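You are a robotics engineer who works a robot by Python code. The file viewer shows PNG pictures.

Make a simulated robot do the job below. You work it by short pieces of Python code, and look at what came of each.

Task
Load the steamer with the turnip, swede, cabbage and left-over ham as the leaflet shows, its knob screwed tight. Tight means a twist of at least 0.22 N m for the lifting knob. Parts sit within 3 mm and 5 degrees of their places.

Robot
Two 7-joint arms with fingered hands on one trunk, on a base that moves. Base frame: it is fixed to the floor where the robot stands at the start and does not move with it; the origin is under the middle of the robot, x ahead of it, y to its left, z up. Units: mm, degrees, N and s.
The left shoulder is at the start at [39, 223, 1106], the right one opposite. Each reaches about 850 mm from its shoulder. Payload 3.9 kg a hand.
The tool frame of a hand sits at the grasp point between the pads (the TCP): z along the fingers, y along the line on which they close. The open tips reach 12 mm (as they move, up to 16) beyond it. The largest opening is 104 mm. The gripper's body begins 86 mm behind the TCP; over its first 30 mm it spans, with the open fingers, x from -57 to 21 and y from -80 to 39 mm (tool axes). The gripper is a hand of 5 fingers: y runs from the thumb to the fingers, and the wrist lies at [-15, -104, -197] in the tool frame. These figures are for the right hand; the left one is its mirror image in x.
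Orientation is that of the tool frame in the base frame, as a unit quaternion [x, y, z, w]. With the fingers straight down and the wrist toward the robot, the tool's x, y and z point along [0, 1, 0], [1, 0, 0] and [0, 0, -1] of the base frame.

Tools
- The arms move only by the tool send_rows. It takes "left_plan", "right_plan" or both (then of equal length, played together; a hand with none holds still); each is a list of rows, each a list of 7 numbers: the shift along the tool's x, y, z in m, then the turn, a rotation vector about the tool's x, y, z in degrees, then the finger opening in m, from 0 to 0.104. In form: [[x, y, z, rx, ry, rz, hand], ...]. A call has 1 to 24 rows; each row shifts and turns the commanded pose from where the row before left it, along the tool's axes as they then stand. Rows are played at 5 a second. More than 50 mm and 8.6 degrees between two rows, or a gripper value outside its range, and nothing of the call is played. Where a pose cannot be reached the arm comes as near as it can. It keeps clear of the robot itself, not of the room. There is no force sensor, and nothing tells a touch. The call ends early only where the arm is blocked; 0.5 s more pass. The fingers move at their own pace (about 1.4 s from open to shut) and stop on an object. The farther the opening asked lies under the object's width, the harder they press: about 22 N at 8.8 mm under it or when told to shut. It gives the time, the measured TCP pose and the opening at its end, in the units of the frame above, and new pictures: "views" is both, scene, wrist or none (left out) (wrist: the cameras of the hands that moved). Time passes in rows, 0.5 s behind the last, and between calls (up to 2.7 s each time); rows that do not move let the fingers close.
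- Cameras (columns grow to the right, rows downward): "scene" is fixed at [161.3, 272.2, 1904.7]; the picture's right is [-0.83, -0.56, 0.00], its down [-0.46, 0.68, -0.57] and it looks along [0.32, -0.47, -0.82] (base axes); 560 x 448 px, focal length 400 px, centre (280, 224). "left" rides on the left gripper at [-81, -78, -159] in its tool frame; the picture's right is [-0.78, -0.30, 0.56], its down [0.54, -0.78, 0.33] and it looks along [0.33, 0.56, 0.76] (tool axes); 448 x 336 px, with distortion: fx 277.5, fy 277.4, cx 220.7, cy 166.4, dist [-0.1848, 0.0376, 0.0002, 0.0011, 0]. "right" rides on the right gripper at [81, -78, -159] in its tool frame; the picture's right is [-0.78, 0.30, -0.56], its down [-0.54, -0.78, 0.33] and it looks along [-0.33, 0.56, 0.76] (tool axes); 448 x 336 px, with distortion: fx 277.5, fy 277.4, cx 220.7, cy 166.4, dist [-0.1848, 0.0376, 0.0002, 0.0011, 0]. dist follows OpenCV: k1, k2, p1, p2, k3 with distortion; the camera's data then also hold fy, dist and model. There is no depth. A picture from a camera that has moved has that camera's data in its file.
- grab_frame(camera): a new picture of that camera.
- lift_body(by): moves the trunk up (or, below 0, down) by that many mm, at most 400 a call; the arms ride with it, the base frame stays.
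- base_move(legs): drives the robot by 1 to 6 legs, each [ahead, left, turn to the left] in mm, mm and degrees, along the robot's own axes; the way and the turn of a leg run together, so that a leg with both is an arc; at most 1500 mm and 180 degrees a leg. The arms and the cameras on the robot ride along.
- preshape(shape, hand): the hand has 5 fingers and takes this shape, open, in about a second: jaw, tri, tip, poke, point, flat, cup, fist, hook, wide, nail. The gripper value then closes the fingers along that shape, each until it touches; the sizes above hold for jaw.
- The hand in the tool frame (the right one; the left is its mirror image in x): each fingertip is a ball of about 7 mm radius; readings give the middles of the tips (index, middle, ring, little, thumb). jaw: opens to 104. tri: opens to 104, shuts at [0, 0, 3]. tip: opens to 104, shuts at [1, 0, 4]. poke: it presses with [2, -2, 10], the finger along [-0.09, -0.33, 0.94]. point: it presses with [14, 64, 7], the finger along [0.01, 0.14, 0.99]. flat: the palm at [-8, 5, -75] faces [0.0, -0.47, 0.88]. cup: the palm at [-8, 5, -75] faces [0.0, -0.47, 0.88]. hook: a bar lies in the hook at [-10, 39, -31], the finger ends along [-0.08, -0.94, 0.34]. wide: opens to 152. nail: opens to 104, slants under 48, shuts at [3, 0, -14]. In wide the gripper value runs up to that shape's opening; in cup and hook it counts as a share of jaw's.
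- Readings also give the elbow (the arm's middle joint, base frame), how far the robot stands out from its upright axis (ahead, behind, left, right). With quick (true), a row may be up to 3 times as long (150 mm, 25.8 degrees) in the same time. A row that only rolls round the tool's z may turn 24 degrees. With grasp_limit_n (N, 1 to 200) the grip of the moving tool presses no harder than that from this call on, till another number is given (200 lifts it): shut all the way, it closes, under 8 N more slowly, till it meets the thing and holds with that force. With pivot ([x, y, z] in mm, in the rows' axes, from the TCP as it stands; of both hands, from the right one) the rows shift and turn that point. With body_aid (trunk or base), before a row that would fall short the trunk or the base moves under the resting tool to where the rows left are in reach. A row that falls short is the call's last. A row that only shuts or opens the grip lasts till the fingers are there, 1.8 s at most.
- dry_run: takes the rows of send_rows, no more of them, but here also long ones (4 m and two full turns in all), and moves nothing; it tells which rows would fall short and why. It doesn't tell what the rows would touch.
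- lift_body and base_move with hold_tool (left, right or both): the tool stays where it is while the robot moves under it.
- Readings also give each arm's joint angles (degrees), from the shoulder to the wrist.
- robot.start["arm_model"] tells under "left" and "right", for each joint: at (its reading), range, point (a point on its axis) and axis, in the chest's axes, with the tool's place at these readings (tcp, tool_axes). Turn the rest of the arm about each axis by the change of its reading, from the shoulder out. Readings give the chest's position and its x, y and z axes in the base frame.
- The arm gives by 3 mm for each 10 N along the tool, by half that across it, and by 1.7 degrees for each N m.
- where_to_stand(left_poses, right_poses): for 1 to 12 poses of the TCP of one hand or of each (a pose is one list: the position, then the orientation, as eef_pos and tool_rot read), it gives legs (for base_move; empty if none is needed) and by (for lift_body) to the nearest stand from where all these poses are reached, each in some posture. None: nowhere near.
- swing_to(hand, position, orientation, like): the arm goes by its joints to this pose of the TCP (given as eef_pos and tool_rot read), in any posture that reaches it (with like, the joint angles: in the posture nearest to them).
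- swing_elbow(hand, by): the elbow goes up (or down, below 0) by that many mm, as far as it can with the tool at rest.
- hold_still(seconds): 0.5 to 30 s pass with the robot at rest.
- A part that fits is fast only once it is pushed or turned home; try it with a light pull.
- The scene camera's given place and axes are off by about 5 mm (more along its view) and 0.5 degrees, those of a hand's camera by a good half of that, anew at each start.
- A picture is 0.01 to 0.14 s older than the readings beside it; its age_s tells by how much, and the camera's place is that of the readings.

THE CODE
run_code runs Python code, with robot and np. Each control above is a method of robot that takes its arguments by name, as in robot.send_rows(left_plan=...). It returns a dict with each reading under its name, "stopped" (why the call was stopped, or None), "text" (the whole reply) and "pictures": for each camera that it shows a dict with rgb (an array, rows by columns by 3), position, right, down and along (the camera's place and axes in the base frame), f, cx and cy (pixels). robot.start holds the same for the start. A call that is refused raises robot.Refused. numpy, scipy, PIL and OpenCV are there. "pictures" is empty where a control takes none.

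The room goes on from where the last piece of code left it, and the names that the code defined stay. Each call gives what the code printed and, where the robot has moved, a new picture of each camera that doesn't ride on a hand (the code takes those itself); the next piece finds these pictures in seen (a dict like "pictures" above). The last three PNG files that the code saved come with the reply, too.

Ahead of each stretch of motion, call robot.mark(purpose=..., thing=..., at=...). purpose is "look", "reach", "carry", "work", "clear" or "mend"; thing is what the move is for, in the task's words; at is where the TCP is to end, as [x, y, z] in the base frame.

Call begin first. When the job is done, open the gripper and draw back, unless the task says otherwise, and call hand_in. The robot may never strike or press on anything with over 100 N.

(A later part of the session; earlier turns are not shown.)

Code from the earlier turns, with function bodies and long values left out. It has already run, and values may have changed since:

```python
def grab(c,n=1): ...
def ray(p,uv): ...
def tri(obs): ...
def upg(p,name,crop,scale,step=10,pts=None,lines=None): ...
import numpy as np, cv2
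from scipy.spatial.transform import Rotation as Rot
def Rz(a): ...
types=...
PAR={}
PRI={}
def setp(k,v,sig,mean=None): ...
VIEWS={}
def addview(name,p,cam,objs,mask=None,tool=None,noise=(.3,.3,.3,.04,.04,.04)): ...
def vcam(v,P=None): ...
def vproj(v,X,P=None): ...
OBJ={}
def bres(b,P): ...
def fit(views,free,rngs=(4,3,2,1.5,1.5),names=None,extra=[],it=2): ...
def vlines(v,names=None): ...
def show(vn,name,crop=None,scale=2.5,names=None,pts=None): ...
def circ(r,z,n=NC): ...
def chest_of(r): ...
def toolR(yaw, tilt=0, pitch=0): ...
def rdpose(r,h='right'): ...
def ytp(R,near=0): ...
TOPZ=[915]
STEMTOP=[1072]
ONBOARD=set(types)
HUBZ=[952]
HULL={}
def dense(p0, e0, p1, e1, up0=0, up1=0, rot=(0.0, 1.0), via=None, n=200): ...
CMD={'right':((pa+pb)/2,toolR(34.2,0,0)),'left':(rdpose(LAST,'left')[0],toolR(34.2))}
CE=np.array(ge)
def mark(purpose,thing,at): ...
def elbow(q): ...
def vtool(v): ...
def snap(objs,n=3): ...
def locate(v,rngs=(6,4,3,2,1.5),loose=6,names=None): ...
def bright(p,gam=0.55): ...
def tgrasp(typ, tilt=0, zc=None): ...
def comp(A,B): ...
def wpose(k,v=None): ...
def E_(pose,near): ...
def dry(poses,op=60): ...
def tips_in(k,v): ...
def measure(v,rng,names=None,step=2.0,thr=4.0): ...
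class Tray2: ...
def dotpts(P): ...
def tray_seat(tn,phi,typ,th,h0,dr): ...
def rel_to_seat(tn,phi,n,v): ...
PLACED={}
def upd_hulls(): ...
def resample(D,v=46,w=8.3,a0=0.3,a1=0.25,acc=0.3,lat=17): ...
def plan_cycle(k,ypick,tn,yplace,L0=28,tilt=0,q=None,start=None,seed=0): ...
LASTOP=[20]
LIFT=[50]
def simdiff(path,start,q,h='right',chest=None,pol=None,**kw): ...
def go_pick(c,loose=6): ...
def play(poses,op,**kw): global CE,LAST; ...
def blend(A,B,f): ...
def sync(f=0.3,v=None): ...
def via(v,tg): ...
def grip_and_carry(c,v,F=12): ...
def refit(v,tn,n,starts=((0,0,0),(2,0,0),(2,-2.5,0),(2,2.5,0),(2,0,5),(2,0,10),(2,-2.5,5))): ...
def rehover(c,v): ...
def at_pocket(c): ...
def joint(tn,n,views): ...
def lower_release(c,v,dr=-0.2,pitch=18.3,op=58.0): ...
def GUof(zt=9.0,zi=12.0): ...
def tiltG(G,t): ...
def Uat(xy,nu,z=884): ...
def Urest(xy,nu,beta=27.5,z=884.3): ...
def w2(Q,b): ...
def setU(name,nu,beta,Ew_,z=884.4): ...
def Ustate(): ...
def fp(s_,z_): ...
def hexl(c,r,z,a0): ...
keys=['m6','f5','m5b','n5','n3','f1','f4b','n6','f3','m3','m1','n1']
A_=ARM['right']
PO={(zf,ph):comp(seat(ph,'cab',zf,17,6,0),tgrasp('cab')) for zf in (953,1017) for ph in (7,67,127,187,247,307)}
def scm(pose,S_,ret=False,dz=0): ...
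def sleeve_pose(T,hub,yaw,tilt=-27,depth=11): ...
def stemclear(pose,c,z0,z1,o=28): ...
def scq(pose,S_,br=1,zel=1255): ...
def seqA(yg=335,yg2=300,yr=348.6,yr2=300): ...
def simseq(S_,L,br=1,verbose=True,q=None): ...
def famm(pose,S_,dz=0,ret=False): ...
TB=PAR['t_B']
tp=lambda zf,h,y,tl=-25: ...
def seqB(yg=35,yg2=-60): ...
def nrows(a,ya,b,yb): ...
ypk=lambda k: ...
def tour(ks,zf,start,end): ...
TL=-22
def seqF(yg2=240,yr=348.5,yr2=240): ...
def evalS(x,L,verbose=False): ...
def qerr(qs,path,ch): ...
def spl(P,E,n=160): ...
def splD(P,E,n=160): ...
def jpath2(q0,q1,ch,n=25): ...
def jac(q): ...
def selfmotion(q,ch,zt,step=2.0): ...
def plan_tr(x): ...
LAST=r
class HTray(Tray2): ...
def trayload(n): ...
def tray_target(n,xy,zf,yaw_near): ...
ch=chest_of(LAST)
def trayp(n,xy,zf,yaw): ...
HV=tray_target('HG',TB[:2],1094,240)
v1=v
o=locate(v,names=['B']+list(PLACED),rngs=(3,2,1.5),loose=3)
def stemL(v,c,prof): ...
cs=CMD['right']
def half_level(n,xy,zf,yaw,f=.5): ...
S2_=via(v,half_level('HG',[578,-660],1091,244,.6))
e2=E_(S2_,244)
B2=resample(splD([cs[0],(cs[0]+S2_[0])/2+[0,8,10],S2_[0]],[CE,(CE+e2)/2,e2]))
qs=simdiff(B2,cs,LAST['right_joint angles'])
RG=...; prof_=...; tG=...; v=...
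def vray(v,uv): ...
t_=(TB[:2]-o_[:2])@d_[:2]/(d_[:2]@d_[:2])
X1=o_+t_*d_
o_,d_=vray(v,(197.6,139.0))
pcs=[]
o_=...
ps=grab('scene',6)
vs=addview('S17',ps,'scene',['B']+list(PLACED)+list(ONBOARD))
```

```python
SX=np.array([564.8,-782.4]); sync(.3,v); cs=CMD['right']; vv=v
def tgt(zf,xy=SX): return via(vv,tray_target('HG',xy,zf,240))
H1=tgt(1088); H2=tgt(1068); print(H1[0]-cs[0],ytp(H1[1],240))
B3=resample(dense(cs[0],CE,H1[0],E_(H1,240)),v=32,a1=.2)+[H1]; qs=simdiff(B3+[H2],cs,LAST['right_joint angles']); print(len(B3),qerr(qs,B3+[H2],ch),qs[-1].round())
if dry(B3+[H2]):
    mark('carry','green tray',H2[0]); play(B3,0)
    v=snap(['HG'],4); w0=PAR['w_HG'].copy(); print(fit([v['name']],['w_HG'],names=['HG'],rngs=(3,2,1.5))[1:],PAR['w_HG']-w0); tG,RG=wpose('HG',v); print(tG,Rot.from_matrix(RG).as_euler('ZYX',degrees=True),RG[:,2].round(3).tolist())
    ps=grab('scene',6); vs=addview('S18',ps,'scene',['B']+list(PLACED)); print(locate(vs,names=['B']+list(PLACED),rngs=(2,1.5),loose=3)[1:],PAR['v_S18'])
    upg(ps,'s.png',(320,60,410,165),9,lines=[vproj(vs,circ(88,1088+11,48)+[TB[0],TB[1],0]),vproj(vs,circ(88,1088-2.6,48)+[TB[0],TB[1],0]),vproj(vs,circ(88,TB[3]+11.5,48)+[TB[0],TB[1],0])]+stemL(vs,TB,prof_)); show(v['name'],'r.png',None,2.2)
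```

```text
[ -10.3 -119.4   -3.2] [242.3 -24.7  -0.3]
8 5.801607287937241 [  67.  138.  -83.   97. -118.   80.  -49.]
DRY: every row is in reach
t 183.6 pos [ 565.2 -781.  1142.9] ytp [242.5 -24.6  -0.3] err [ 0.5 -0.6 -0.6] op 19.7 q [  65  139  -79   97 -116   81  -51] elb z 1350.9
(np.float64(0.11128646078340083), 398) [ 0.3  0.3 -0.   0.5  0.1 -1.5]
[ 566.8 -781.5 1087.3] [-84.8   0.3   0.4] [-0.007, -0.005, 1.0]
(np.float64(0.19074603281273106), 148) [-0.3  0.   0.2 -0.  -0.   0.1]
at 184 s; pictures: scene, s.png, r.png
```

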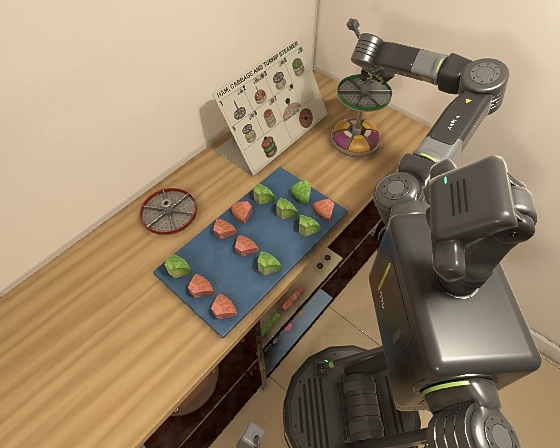

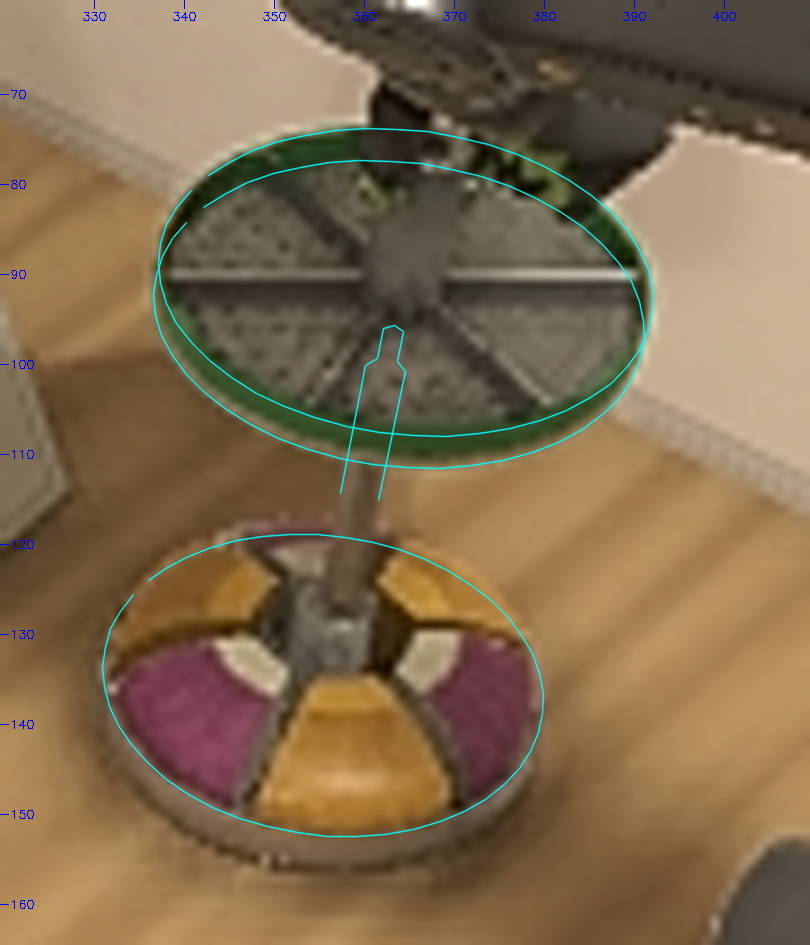

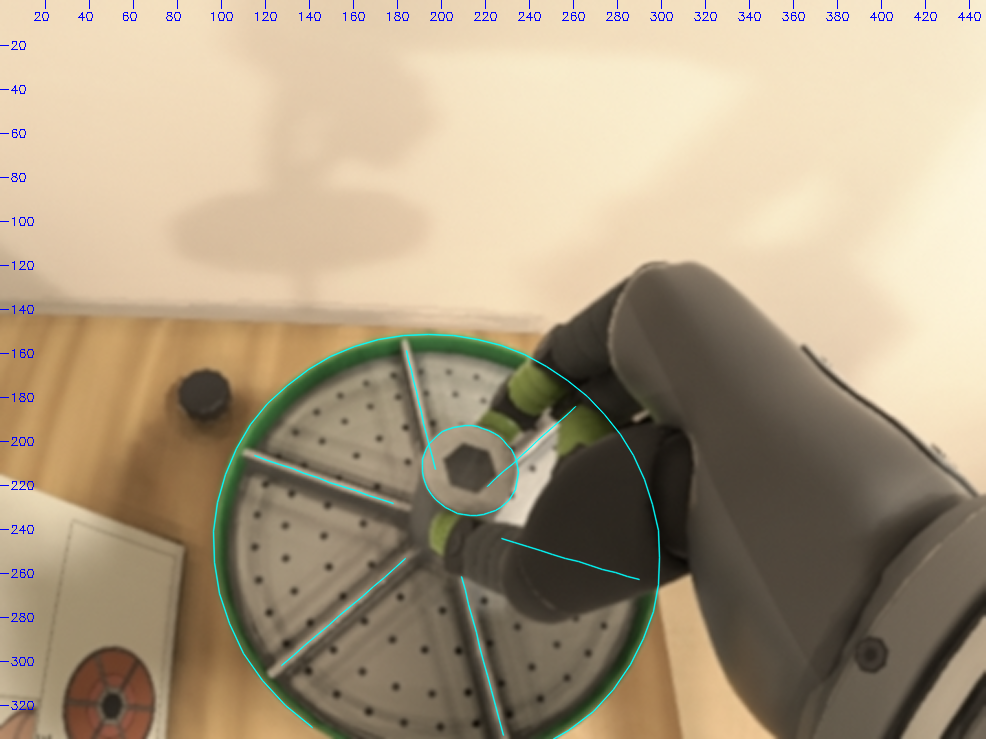

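```python
print(LAST['right_fingertips'])
def scene_tray(vs,src,z,yaw=36.7):
    OBJ['X']=Tray2('X',OBJ[src].shk,dots=dotpts); setp('t_X',[TB[0],TB[1],yaw,z],[6,6,4,.05]); o0=vs['objs']; vs['objs']=['X']; o=fit([vs['name']],['t_X'],names=['X'],rngs=(2,1.5,1.5)); vs['objs']=o0; return o[1:],PAR['t_X']-[TB[0],TB[1],0,0]
for z in (1086,1088): print(scene_tray(vs,'G',z))
```

```text
[[0.0, 18.3, 3.8], [-9.3, -3.5, -59.2], [-24.4, -3.5, -65.2], [-37.0, -4.9, -70.5], [0.9, -18.3, 3.0]]
((np.float64(0.26237738972301133), 89), array([   2.1,   -5.9,   36.5, 1086. ]))
((np.float64(0.2487873040411551), 91), array([   0.9,   -3.8,   36.6, 1088. ]))
at 184 s; pictures: none, as the robot has not moved
```

```python
cs=CMD['right']; Rt=Rz(2.0)@cs[1]; base_=cs[0]+[-1,.5,0]
def tray_step(zs,rep=True):
    global v
    r=play([(base_-[0,0,z],Rt) for z in zs],0); v=snap([HT],4); w0=PAR['w_'+HT].copy(); o=fit([v['name']],['w_'+HT],names=[HT],rngs=(4,3,2,1.5)); tG,RG=wpose(HT,v)
    print(np.round(o[1],2),'held change',PAR['w_'+HT]-w0,'tray',tG,Rot.from_matrix(RG).as_euler('ZYX',degrees=True),r['right_fingertips'][0],r['right_fingertips'][4]); return tG
HT='HG'; mark('carry','green tray',base_-[0,0,135]); tG=tray_step([4,9,13,16])
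```

```text
t 184.6 pos [ 565.7 -780.7 1125.8] ytp [244.1 -24.4  -0.1] err [ 2.  -0.8 -1.7] op 19.3 q [  67  139  -82   98 -118   79  -51] elb z 1341.7
0.11 held change [-0.  -0.  -0.1 -0.5 -0.   0.1] tray [ 566.8 -781.9 1071.4] [-82.9   0.3  -0.1] [0.0, 18.3, 3.8] [0.9, -18.3, 3.0]
at 185 s; pictures: scene
```

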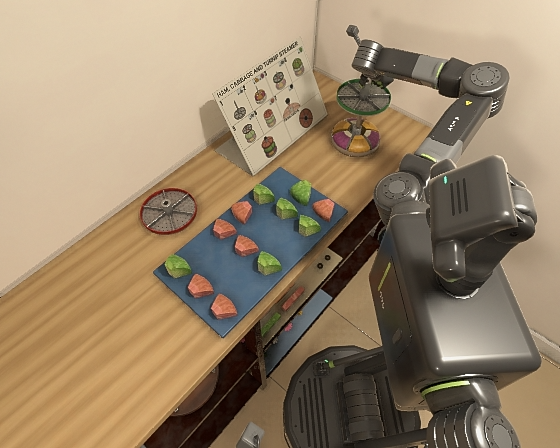

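```python
tG=tray_step([20,24,28,32,35])
```

```text
t 185.9 pos [ 565.7 -780.6 1107.5] ytp [244.1 -24.5  -0. ] err [ 2.  -0.7 -1. ] op 19.6 q [  68  138  -85   98 -120   78  -49] elb z 1341.2
0.12 held change [-0.2 -0.5 -0.1 -0.4  0.   1.6] tray [ 566.4 -780.7 1053. ] [-81.4   0.3  -0.4] [0.0, 18.3, 3.8] [-0.2, -18.5, 3.3]
at 186 s; pictures: scene
```

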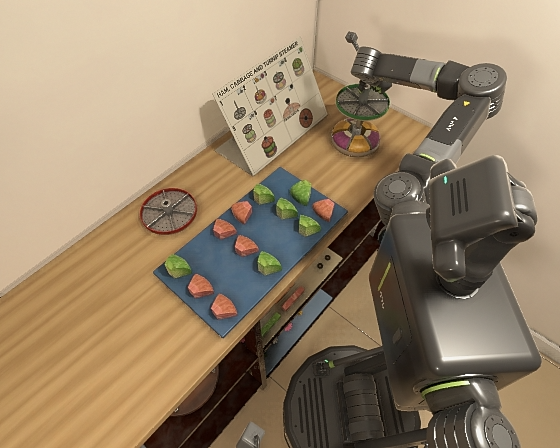

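```python
Rt=Rz(-1.0)@Rt; tG=tray_step([41,50,61,72,81,86])
uv=vproj(v,np.array([[TB[0],TB[1],1070]]))[0].round().astype(int); upg(bright(v['p'],.8),'r.png',(uv[0]-45,uv[1]-45,uv[0]+45,uv[1]+45),9)
```

```text
t 187.4 pos [ 564.8 -779.9 1057.4] ytp [243.  -24.5   0.1] err [ 1.1  0.  -0.1] op 19.6 q [  70  136  -93   99 -123   74  -42] elb z 1324.8
0.11 held change [ 0.  -0.1  0.1  0.6 -0.4  0.1] tray [ 566.2 -780.6 1000.7] [-82.3   0.1   0.2] [0.0, 18.3, 3.8] [-1.2, -17.5, 2.9]
at 187 s; pictures: scene, r.png
```

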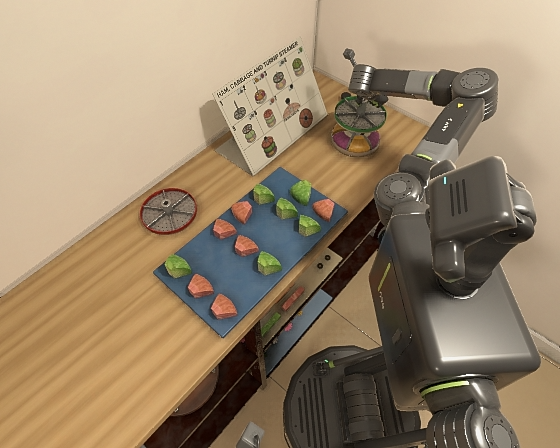

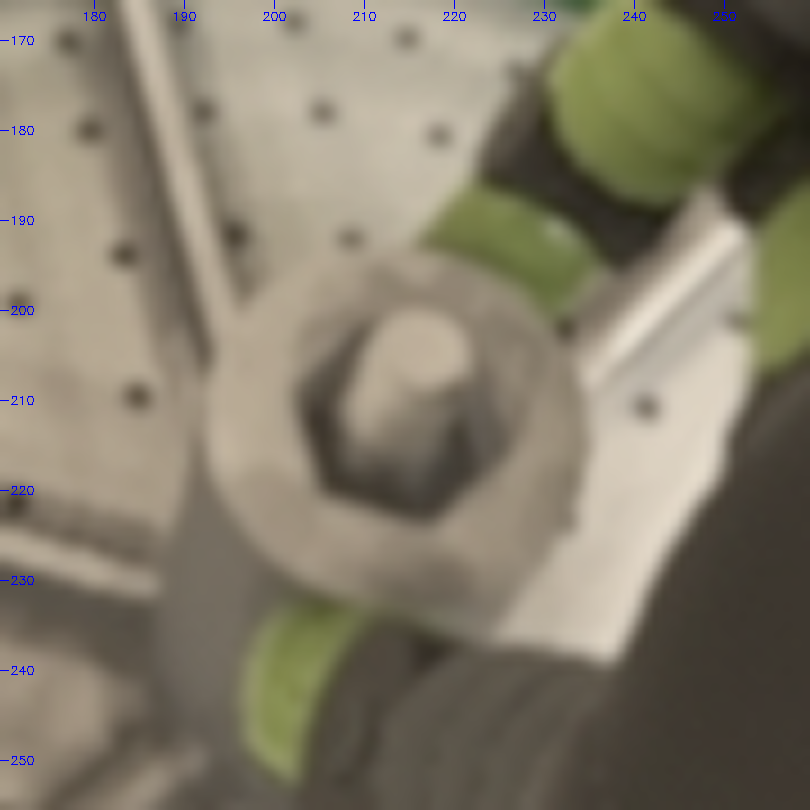

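```python
tG=tray_step([94,106,118,127,133,136.5])
show(v['name'],'r.png',(80,130,320,336),4)
```

```text
t 188.9 pos [ 565.5 -778.5 1009.2] ytp [243.2 -24.7  -0.2] err [1.8 1.4 2.2] op 19.8 q [  73  133 -101   97 -128   70  -37] elb z 1304.1
0.11 held change [ 0.1  0.3  0.6  0.1  0.  -1. ] tray [ 566.  -779.3  955.2] [-83.3  -0.1   0.5] [0.0, 18.3, 3.8] [0.6, -17.3, 2.8]
at 189 s; pictures: scene, r.png
```

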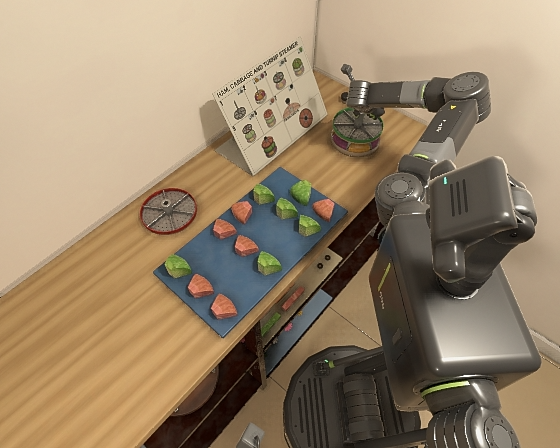

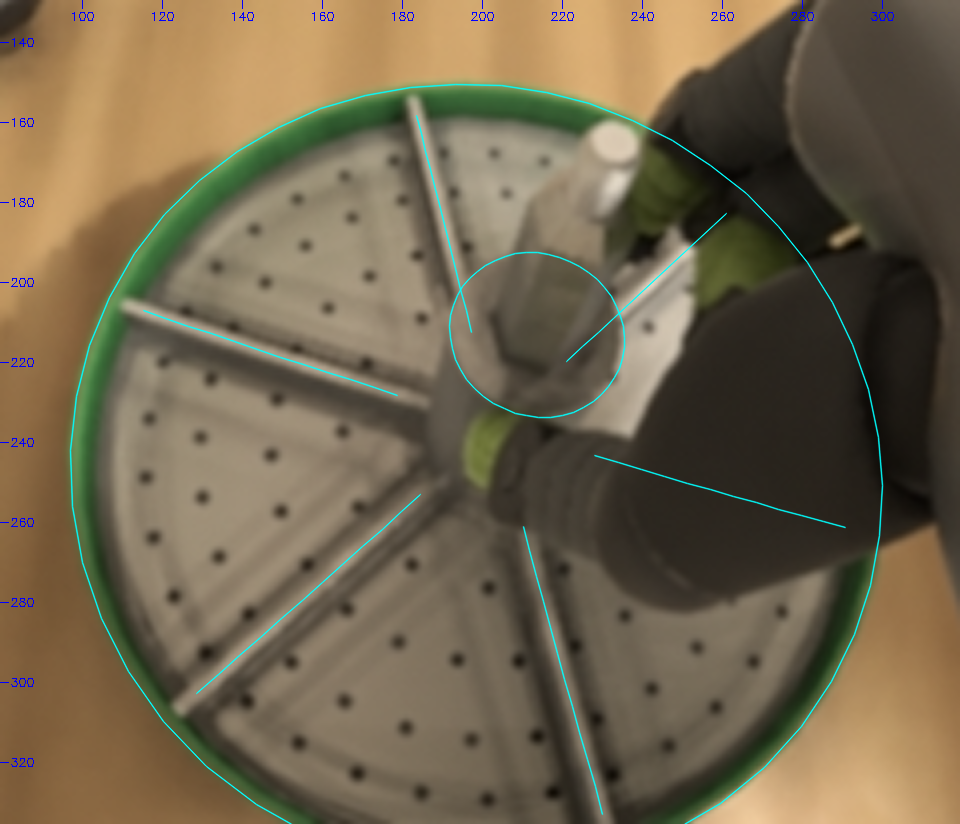

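```python
tG,RG=wpose('HG',v); o_,d_=vray(v,(233.2,165.3)); t_=(tG[:2]-o_[:2])@d_[:2]/(d_[:2]@d_[:2]); print('stud top',o_+t_*d_-tG)
sync(.5,v); p0,Rg=CMD['right']; side=-Rz(CE[0])[:,1]
path=[(p0+[0,0,1],Rg)]+[(p0+side*a+[0,0,z],Rg) for a,z in ((3,3),(14,12),(30,26),(42,36))]; print([stemclear(q_,TB,1017,1078,58)[0] for q_ in path])
mark('clear','green tray',path[-1][0]); play([(p0,Rg)]+path[1:],58); LASTOP[0]=58
setp('t_G',[TB[0],TB[1],36.7,955],[3,3,3,3]); OBJ['G'].stem=True; v=snap(['G'],4); vG0=v; print(fit([v['name']],['t_G'],names=['G'],rngs=(4,3,2,1.5))[1:],PAR['t_G'])
ps=grab('scene',6); vs=addview('S19',ps,'scene',['G']); PAR['v_S19']=PAR['v_S18'].copy(); print(scene_tray(vs,'G',955)); upg(ps,'s.png',(320,85,395,165),10,lines=[vproj(vs,circ(88,955+11,48)+[TB[0],TB[1],0]),vproj(vs,circ(88,TB[3]+11.5,48)+[TB[0],TB[1],0])]+stemL(vs,TB,prof_)); show(v['name'],'r.png',(60,130,320,336),4)
```

```text
stud top [ -0.2   0.1 124.1]
[np.float64(11.5), np.float64(14.2), np.float64(23.4), np.float64(32.1), np.float64(40.7)]
t 192.0 pos [ 527.9 -758.8 1041.9] ytp [243.1 -24.6   0.1] err [ 1.4  1.4 -2.2] op 59.1 q [  71  142  -97  108 -126   74  -38] elb z 1329.2
(np.float64(0.1956638760948755), 584) [ 566.5 -780.4   36.6  953.7]
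((np.float64(0.3037132984623331), 90), array([  0.8,  -0.4,  35.3, 955. ]))
at 192 s; pictures: scene, s.png, r.png
```

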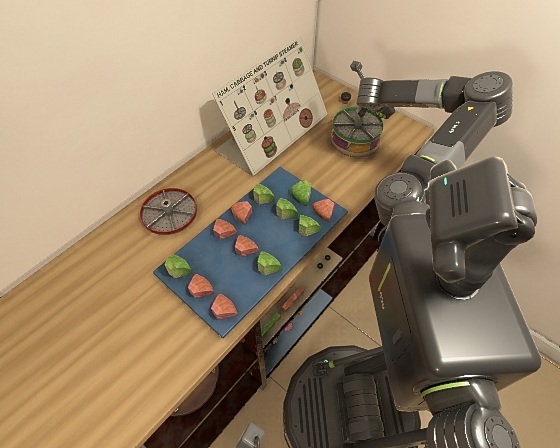

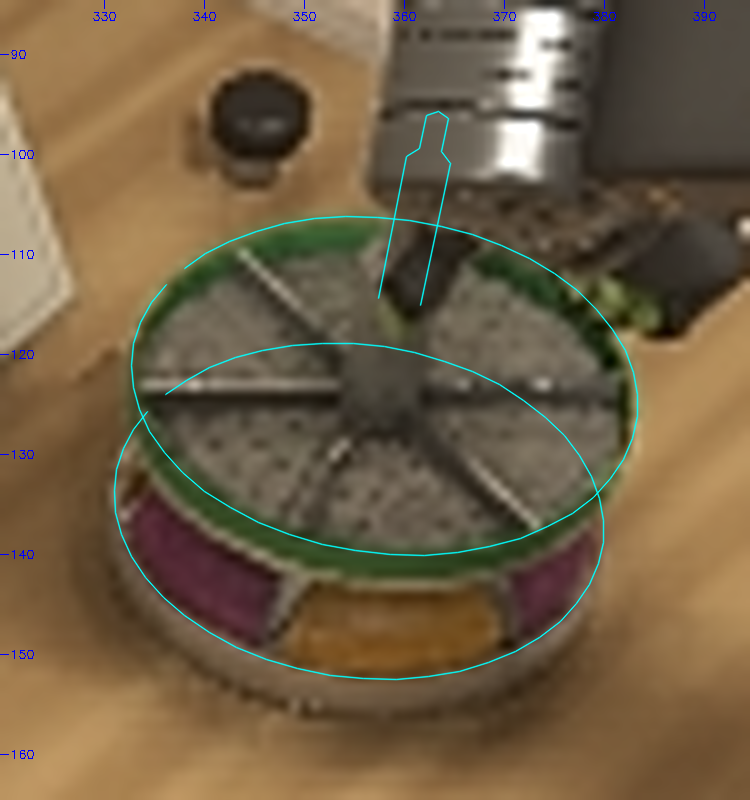

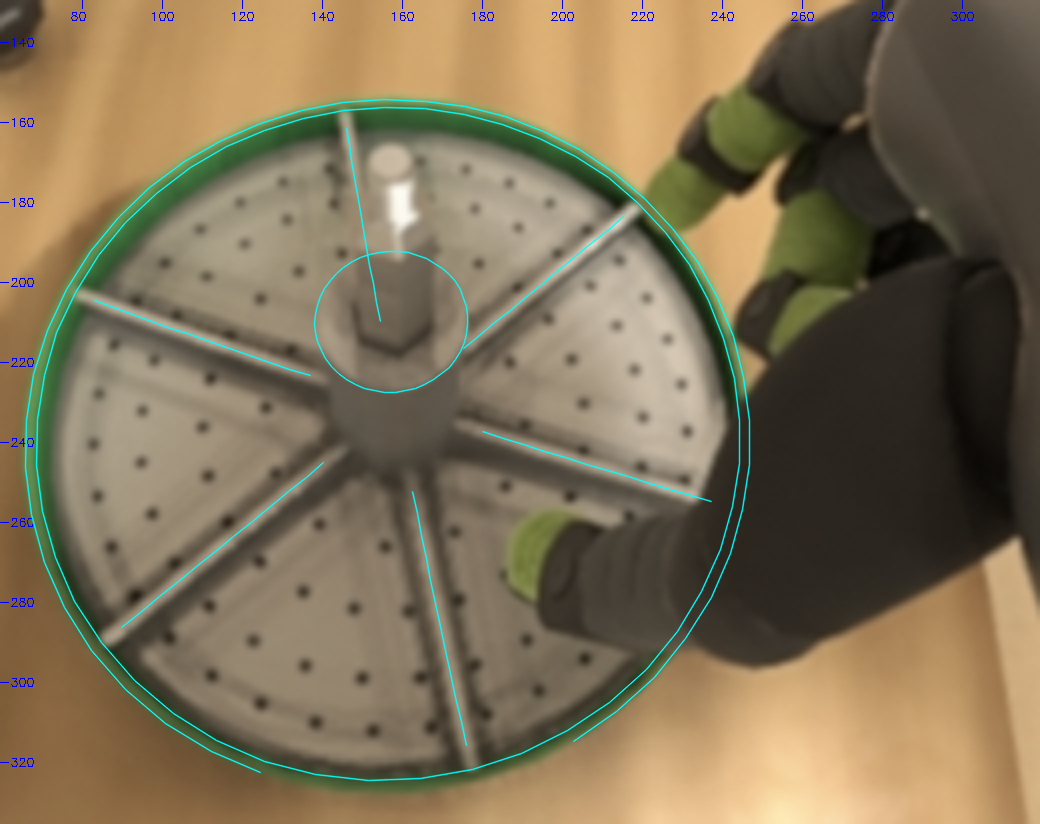

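```python
PAR['t_G']=np.array([566.6,-779.8,36.6,953.5]); HUBZ[0]=1016; TOPZ[0]=965
PLACED_B=dict(PLACED); PLACED.clear()
for typ,dl in (('cab',2.4),('ham',1.3)):
    PAR['sh_'+typ]=PAR['sh_'+typ]+np.array([dl,dl/2,dl,0,dl,0,0,0,0]); PRI['sh_'+typ]=(PAR['sh_'+typ].copy(),PRI['sh_'+typ][1])
    for k in keys:
        if types[k]==typ: PAR['w_'+k]=PAR['w_'+k]-np.r_[dl*Rz(PAR['w_'+k][2])[:2,0],0]
upd_hulls(); PK={k:comp(wpose(k),tgrasp(types[k])) for k in keys}; print(list(HULL))
def simord(order,zf,q=None,a=None,h=35):
    q=np.array(LAST['right_joint angles']) if q is None else q; a=a or (CMD['right'][0],CE); ch=chest_of(LAST)
    for k,ph in order:
        for nm,P_,y in ((k,PK[k],ypk(k)),(ph,PO[zf,ph],ph)):
            b=(P_[0],E_(P_,y)); path=resample(splD([a[0],a[0]+[0,0,h],(a[0]+b[0])/2*[1,1,0]+[0,0,max(a[0][2],b[0][2],1000)+15],b[0]+[0,0,h+15],b[0]],[a[1],a[1]*.97+b[1]*.03,(a[1]+b[1])/2,b[1]*.98+a[1]*.02,b[1]]))
            qs=simdiff(path,(a[0],toolR(*a[1])),q); q=qs[-1]; m=np.minimum(qs-A_.rg[:,0],A_.rg[:,1]-qs); print('%-4s n %d err %3.0f m %2.0f (J%d)'%(nm,len(path),qerr(qs,path,ch),m.min(),m.min(0).argmin()+1),q.round(),elbow(q).round()); a=b
simord([('f5',307),('m5b',247),('n5',187),('n3',67),('m6',7),('f1',127)],953)
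```

```text
['f5', 'n3', 'f3', 'm5b', 'm6', 'n6', 'f4b', 'm1', 'n1', 'f1', 'n5', 'm3']
f5   n 16 err   7 m  0 (J6) [  62.   79.  -81.   98. -111.  105.  -22.] [ 509. -496. 1212.]
307  n 17 err   0 m  5 (J6) [  90.  115. -103.   40.  -85.   64. -163.] [ 345. -610. 1245.]
m5b  n 17 err   0 m  2 (J6) [  58.   85.  -82.  117. -106.  105.   -4.] [ 489. -521. 1224.]
247  n 17 err   0 m  4 (J6) [  81.  122. -103.   53.  -92.   74.  -96.] [ 307. -618. 1270.]
n5   n 17 err   0 m  1 (J4) [  53.   86.  -85.  137. -113.  106.    5.] [ 483. -527. 1223.]
187  n 16 err   0 m  3 (J4) [  76.  126. -102.   64.  -82.   88.  -32.] [ 289. -619. 1288.]
n3   n 20 err   1 m  0 (J6) [  79.   51. -102.  116.  -93.  107.   23.] [ 572. -351. 1202.]
67   n 26 err   0 m  3 (J6) [ 97. 119. -99.  55. -73.  87.  86.] [ 327. -614. 1228.]
m6   n 13 err   0 m 18 (J2) [ 106.  126. -119.  103.  -68.   63.  106.] [ 290. -616. 1190.]
7    n 15 err   0 m 15 (J2) [  96.  114. -101.   41.  -74.   71.  136.] [ 356. -606. 1234.]
f1   n 33 err   0 m  0 (J6) [  88.   13. -124.   37.  -78.   99.  -25.] [ 542. -142. 1223.]
127  n 23 err   0 m  0 (J6) [ 94. 125. -98.  65. -81. 100.  32.] [ 291. -621. 1233.]
at 192 s; pictures: none, as the robot has not moved
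```

```python
sync(.3,v); c=plan_cycle('f5',261,'G',307,L0=0)
for p_,R_ in c['A']: print(p_.round(),ytp(R_,260).round())
v=go_pick(c)
if v: show(v['name'],'r.png',None,2.2)
```

```text
f5 reach 14 len 447 {}
 rows 15 err 0.0 margin 1 (J6,row 10) end 10 maxdq 8 q [  63.   79.  -83.   98. -111.  105.  -22.] elbow [ 509. -496. 1213.] arm {} {}
  carry 16 len 542 {('hand', 'stem'): (12.9, 69), ('hand', 'hub'): (10.0, 74)}
 rows 16 err 0.0 margin 3 (J6,row 2) end 6 maxdq 16 q [  88.  113. -101.   35.  -84.   66. -166.] elbow [ 357. -606. 1249.] arm {} {}
[ 531. -747. 1047.] [244. -24.  -0.]
[ 542. -720. 1046.] [244. -23.  -0.]
[ 556. -680. 1042.] [245. -22.   0.]
[ 572. -638. 1037.] [246. -20.   0.]
[ 588. -596. 1031.] [247. -19.   0.]
[ 603. -553. 1025.] [249. -17.   0.]
[ 619. -511. 1019.] [251. -14.   1.]
[ 634. -471. 1013.] [255.  -8.   1.]
[ 650. -430. 1004.] [258.  -4.   2.]
[ 662. -398.  995.] [259.  -2.   2.]
[ 671. -375.  986.] [260.  -1.   2.]
[ 675. -363.  977.] [261.  -0.   2.]
[ 675. -362.  961.] [261.  -0.   2.]
[ 675. -362.  949.] [261.  -0.   2.]
DRY: every row is in reach
t 195.9 pos [ 677.3 -364.2  945. ] ytp [260.6   0.    1.7] err [ 1.9 -2.1 -3.5] op 62.9 q [  66   80  -82  100 -110  108  -23] elb z 1222.6
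R69 board fit 0.33 210 view-cmd [ 0.7 -0.8 -3.8] view-cam [0.1 0.  0.3] piece moved [-0.1  0.   0.4] 0.15 111
at 196 s; pictures: scene, r.png
```

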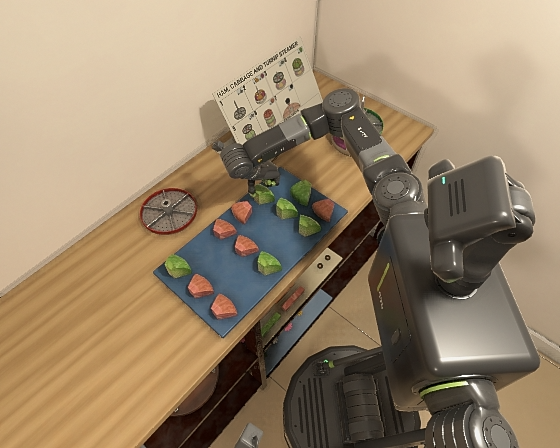

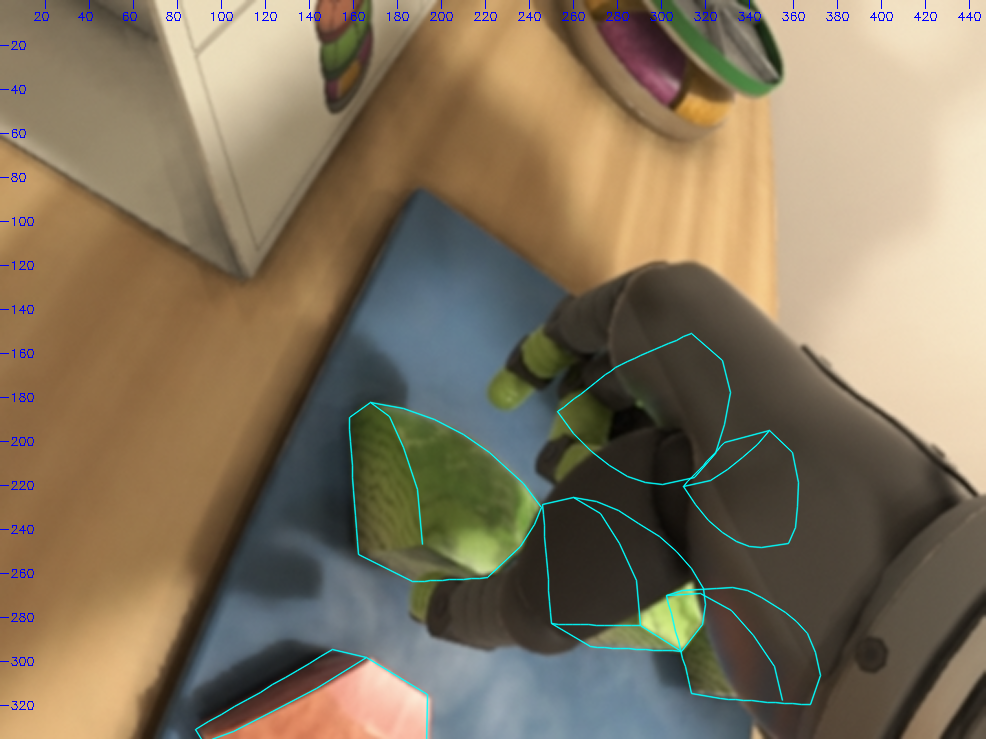

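```python
LIFT[0]=55
if v and v['ok']: v=grip_and_carry(c,v)
```

```text
t 197.9 pos [ 674.9 -361.   916.7] ytp [260.5   0.7   1.8] err [ 0.1  0.7 -2.5] op 48.2 q [  64   79  -83   98 -110  105  -22] elb z 1215.7
gripped [ 0.2  2.6 -0.9] 0.25 [[88.5, -2.0, 13.0], [25.7, -2.7, 16.2]]
carry 17 {('hand', 'stem'): (13.0, 65), ('load', 'hub'): (9.7, 62)}
 rows 17 err 0.0 margin 3 (J6,row 2) end 4 maxdq 21 q [  90.  112. -102.   33.  -83.   66. -168.] elbow [ 363. -602. 1248.] arm {} {}
DRY: every row is in reach
t 202.4 pos [ 605.4 -834.7  995.2] ytp [307.3   0.6  19.4] err [ 0.7  0.3 -1. ] op 46.9 q [  88  113 -101   36  -84   66 -166] elb z 1252.4
R71 tray fit 0.29 432 view corr [-4.4  1.2  0.5 -0.3  0.2 -0.2] held [ 0.4  0.3 -0.6 -0.9  1.7  0.4] 0.22 136
('heel', array([-0.6, -0. , 13.5]), 'mid', array([ 0.9, -0.2, 22.7]), 'yaw,tip,roll', array([ 0.3, 19.3, -1.3])) [[88.3, -2.3, 14.6], [25.5, -2.6, 15.9]]
at 202 s; pictures: scene, r.png
```

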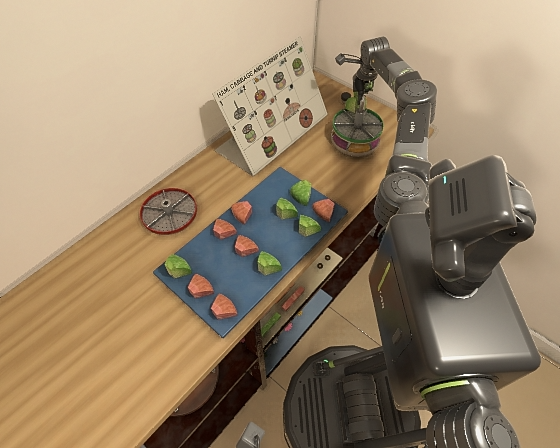

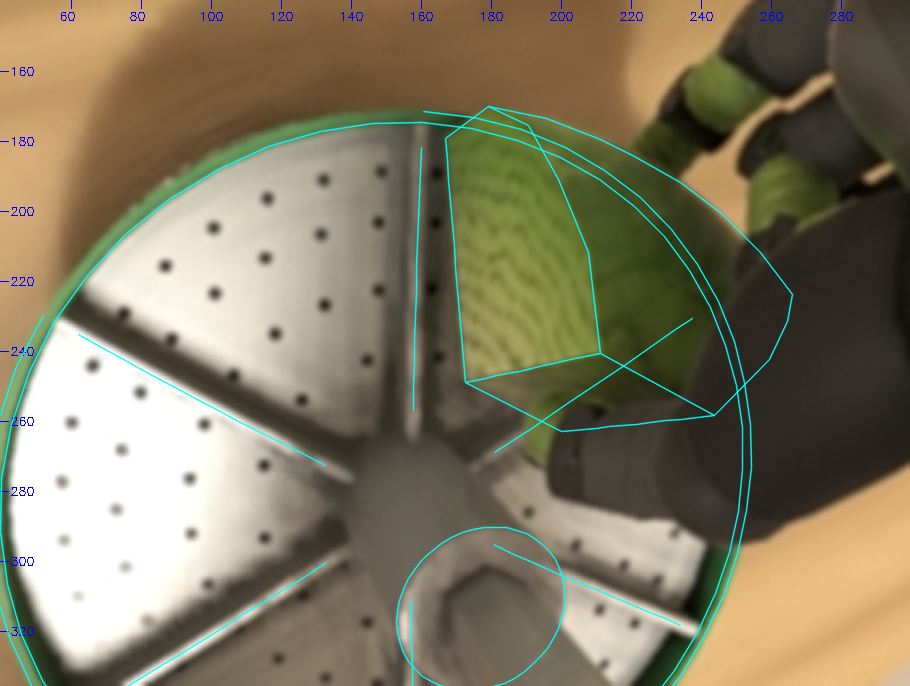

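```python
def dotsuv(v,tn): R_,t_=OBJ[tn].pose(PAR,v); return vproj(v,dotpts(PAR)@R_.T+t_)
upg(bright(v['p'],.8),'r.png',(35,160,200,336),6,lines=vlines(v,['G']),pts=dotsuv(v,'G'))
for b in measure(v,1.5,['G']): r_=bres(b,PAR); print({k:(x if np.isscalar(x) or isinstance(x,str) else '') for k,x in b.items() if k in('name','kind','c')},len(r_),np.median(np.abs(r_)).round(2))
```

```text
{} 378 0.32
{} 52 0.14
at 202 s; pictures: r.png
```

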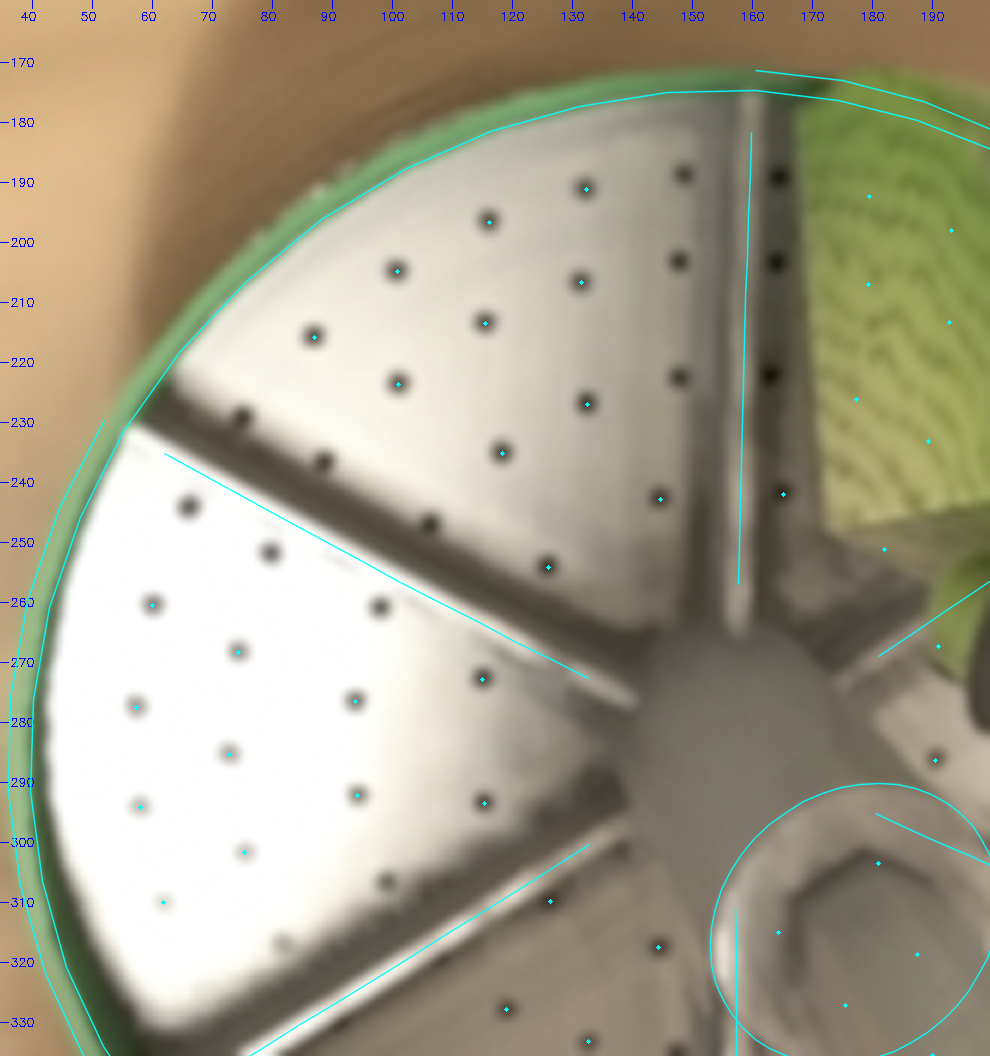

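```python
v=lower_release(c,v)
```

```text
th 18.1 h0 2.7 move [ -0.3  -0.1 -11.2]
t 204.6 pos [ 604.5 -835.1  984. ] ytp [306.9  -0.6  18.4] err [-0.   0.2 -0.6] op 59.1 q [  90  115 -103   37  -83   64 -165] elb z 1246.6
t 205.9 pos [ 604.1 -837.  1022.3] ytp [306.9  -0.5  18.3] err [-1.  -0.9 -0.3] op 57.7 q [  86  115  -94   38  -87   69 -165] elb z 1257.5
tray fit 0.21 474 [-2.9  2.6  0.5 -0.3  0.5  0.2]
101 ('mid', array([ 1.1, -0. ,  0.6]), 'yaw,tip,roll', array([-0.4,  1.1, -0.6]))
101 ('mid', array([1.2, 0. , 0.5]), 'yaw,tip,roll', array([-0.3,  1. , -0.4]))
  G307 mid [1.2 0.  0.5] yaw,tip,roll [-0.3  1.  -0.3] 0.16 84
at 206 s; pictures: scene, r.png
```

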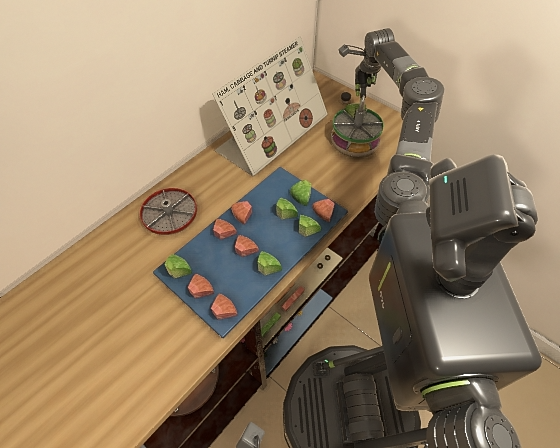

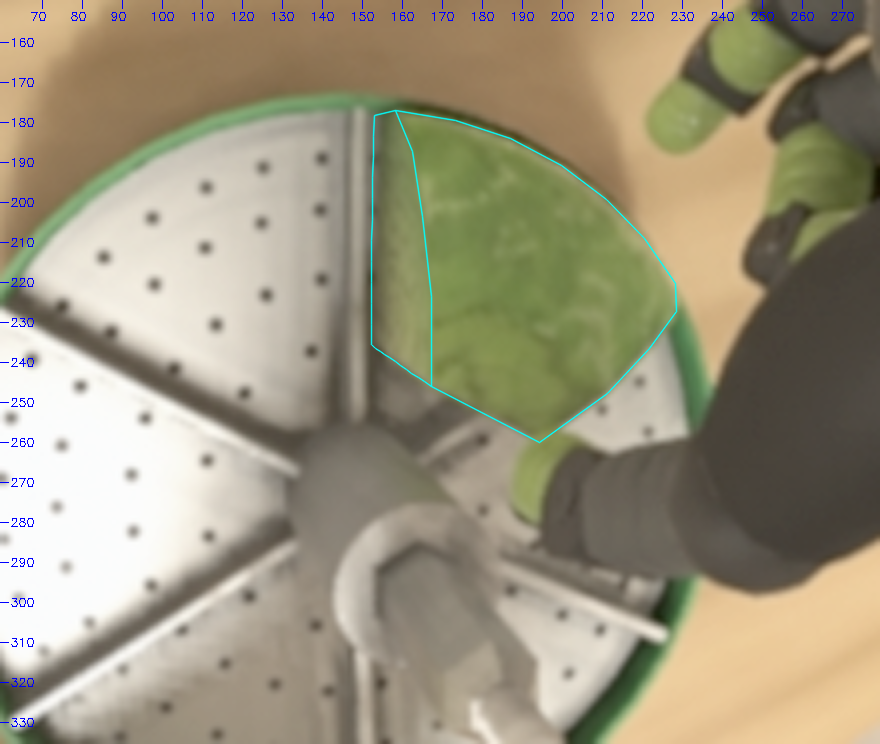

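```python
def fetch(k,tn,ph,seed=0):
    global c,v
    c=plan_cycle(k,ypk(k),tn,ph,L0=3,seed=seed)
    if c['typ']=='cab': c['A']=c['A'][:-1]; c['A'][-1]=(c['gp'][0]+[0,0,44],c['A'][-1][1])
    qs=simdiff(c['A']+[c['gp']]+c['B'],CMD['right'],LAST['right_joint angles']); e=qerr(qs,c['A']+[c['gp']]+c['B'],chest_of(LAST)); dq=np.abs(np.diff(qs,axis=0)).max(); print('sim err %.1f dq %.0f'%(e,dq))
    if e>8 or dq>30 or qs[-1][0]<50: print('CHECK PLAN'); return
    v=go_pick(c)
    if v: show(v['name'],'r0.png',None,1.6)
    if v and v['ok']: v=grip_and_carry(c,v)
fetch('m5b','G',247)
```

```text
m5b reach 15 len 525 {('hand', 'stem'): (13.0, 9)}
 rows 16 err 0.0 margin 1 (J6,row 11) end 10 maxdq 22 q [  59.   84.  -83.  117. -106.  105.   -3.] elbow [ 490. -521. 1226.] arm {} {}
  carry 18 len 598 {('hand', 'stem'): (12.9, 67)}
 rows 18 err 0.0 margin 2 (J6,row 2) end 24 maxdq 13 q [  83.  123. -100.   52.  -94.   77.  -97.] elbow [ 304. -620. 1268.] arm {} {}
sim err 0.0 dq 22
DRY: every row is in reach
t 209.9 pos [ 583.1 -355.1  958.8] ytp [256.8  -0.2   1.6] err [ 1.   0.5 -1.7] op 60.5 q [  60   87  -77  120 -103  111   -4] elb z 1237.4
R73 board fit 0.29 292 view-cmd [-0.1  1.1 -2.4] view-cam [ 0.1  0.4 -0.1] piece moved [-0.3  0.2  0.5] 0.3 128
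t 212.4 pos [ 583.9 -357.4  918.9] ytp [256.8   0.4   2. ] err [ 2.1 -1.4  0.6] op 47.9 q [  56   85  -80  117 -106  105   -4] elb z 1226.0
gripped [ 0.1 -0.8 -0.1] 0.2 [[87.4, 1.3, 17.2], [24.2, 0.6, 20.2]]
carry 18 {('hand', 'stem'): (12.9, 64), ('load', 'hub'): (15.9, 44)}
 rows 18 err 0.0 margin 2 (J6,row 2) end 25 maxdq 16 q [  79.  122. -102.   49.  -90.   75.  -99.] elbow [ 313. -615. 1276.] arm {} {}
DRY: every row is in reach
t 217.2 pos [ 540.  -843.8 1000.8] ytp [246.7   0.4  19.6] err [-0.4 -2.7  0.8] op 46.2 q [  80  122 -101   50  -91   76  -98] elb z 1275.7
R75 tray fit 0.21 242 view corr [-0.7  1.4  1.6 -0.4  0.1  0.1] held [ 0.   0.2 -0.1 -0.5  0.6 -2.2] 0.2 122
('heel', array([ 2.4, -3.2, 14.9]), 'mid', array([ 3.9, -2.1, 23.7]), 'yaw,tip,roll', array([-2.4, 18.3, -1.5])) [[87.8, 2.2, 16.9], [24.3, -0.6, 20.4]]
at 217 s; pictures: scene, r0.png, r.png
```

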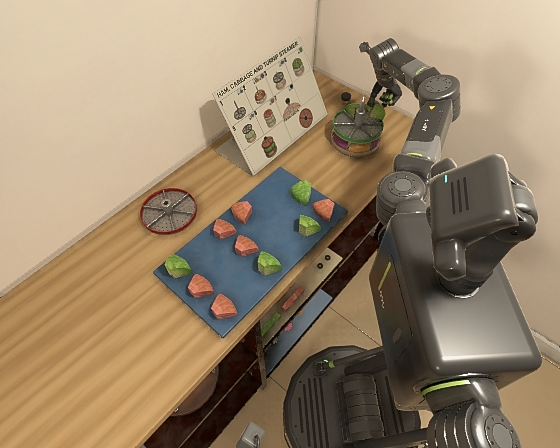

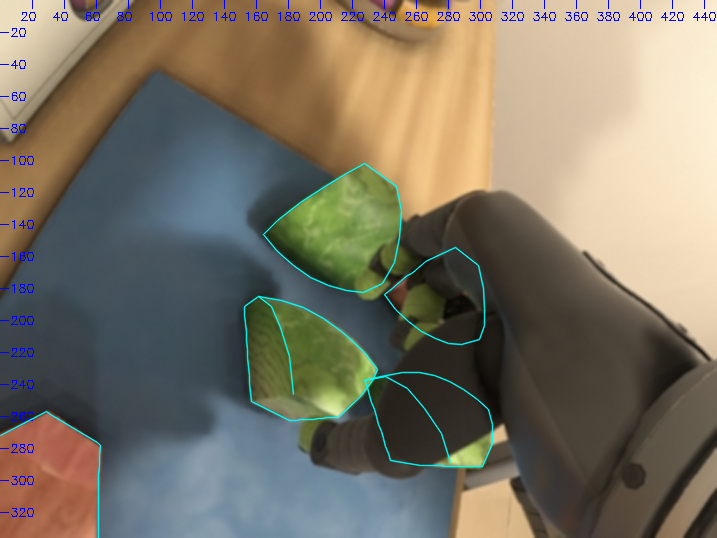

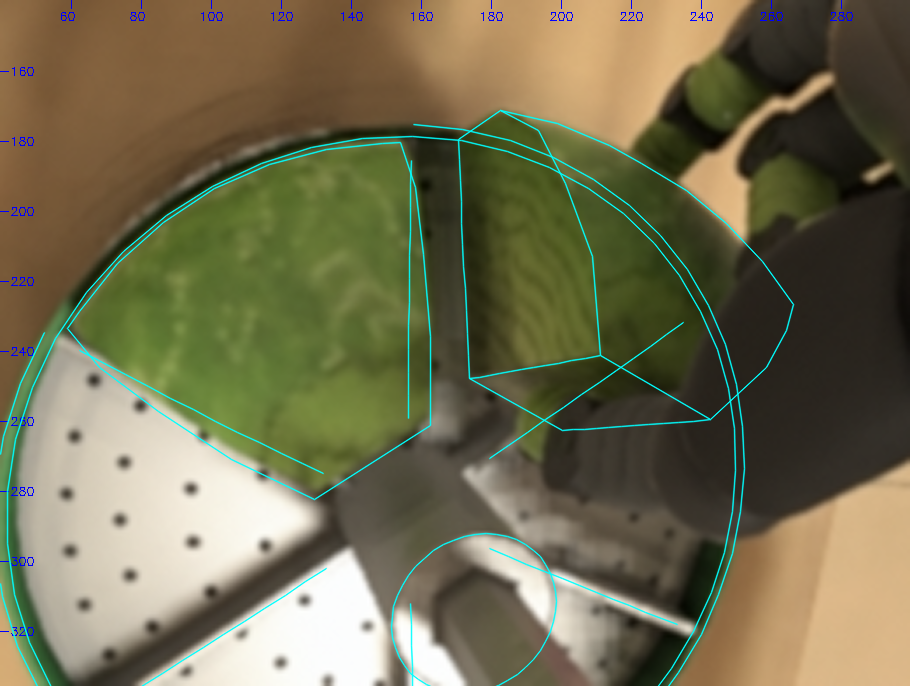

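```python
sh0=PAR['sh_cab'].copy(); print(sh0,PRI['sh_cab'][1],PAR['sh_swe'])
PRI['sh_cab']=(np.array([29.3,3.9,82.9,51.8,47.7,21.2,7.7,5.4,29.8]),np.array([.3,.4,.2,1.5,2,3,2,2,.3]))
T=PAR['t_G']; (t_,R_),ph=tray_seat('G',307,'cab',0,0,.8); PRI['w_G307']=(np.array([t_[0],t_[1],ph,t_[2],0,0]),np.array([3,3,4,.5,.5,.5]))
vs_=['R41','R43','R46','R51','R71','R72','R73','R75']; nm_=['m6','G307','Hf5','Hm5b']
print(fit(vs_,['sh_cab','w_m6','w_G307','w_Hf5','w_Hm5b'],names=nm_,rngs=(4,3,2,1.5,1.5))[1:],PAR['sh_cab']-sh0,PAR['sh_cab'])
print(rel_to_seat('G',307,'G307',None)); print(rel_to_seat('G',247,'Hm5b',v),tips_in('Hm5b',v).round(1).tolist())
upg(bright(v['p'],.7),'r.png',(45,160,275,300),5,lines=vlines(v,['G307','Hm5b'])); w=VIEWS['R41']; upg(bright(w['p'],.7),'r2.png',(0,10,180,160),5,lines=vlines(w,['m6','f5']))
```

```text
[29.2  4.2 82.8 51.8 47.8 21.2  7.7  5.4 30. ] [5. 2. 5. 6. 6. 4. 3. 3. 1.] [29.5  3.9 83.1 39.5 47.6 18.6  5.6  3.8 29.7]
(np.float64(0.19531374355831946), 1179) [ 0.2 -0.1  0.  -0.4  0.5  0.2  0.   0.1 -0.2] [29.4  4.  82.9 51.4 48.3 21.3  7.7  5.5 29.8]
('heel', array([ 1.8, -1.2, -1.6]), 'mid', array([ 1.8, -1. , -1.5]), 'yaw,tip,roll', array([-0.4,  0.1, -0.4]))
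('heel', array([ 2.3, -3.1, 14.9]), 'mid', array([ 3.7, -2.1, 23.7]), 'yaw,tip,roll', array([-2.2, 18.4, -1.3])) [[87.9, 2.2, 17.0], [24.4, -0.4, 20.4]]
at 217 s; pictures: r.png, r2.png
```

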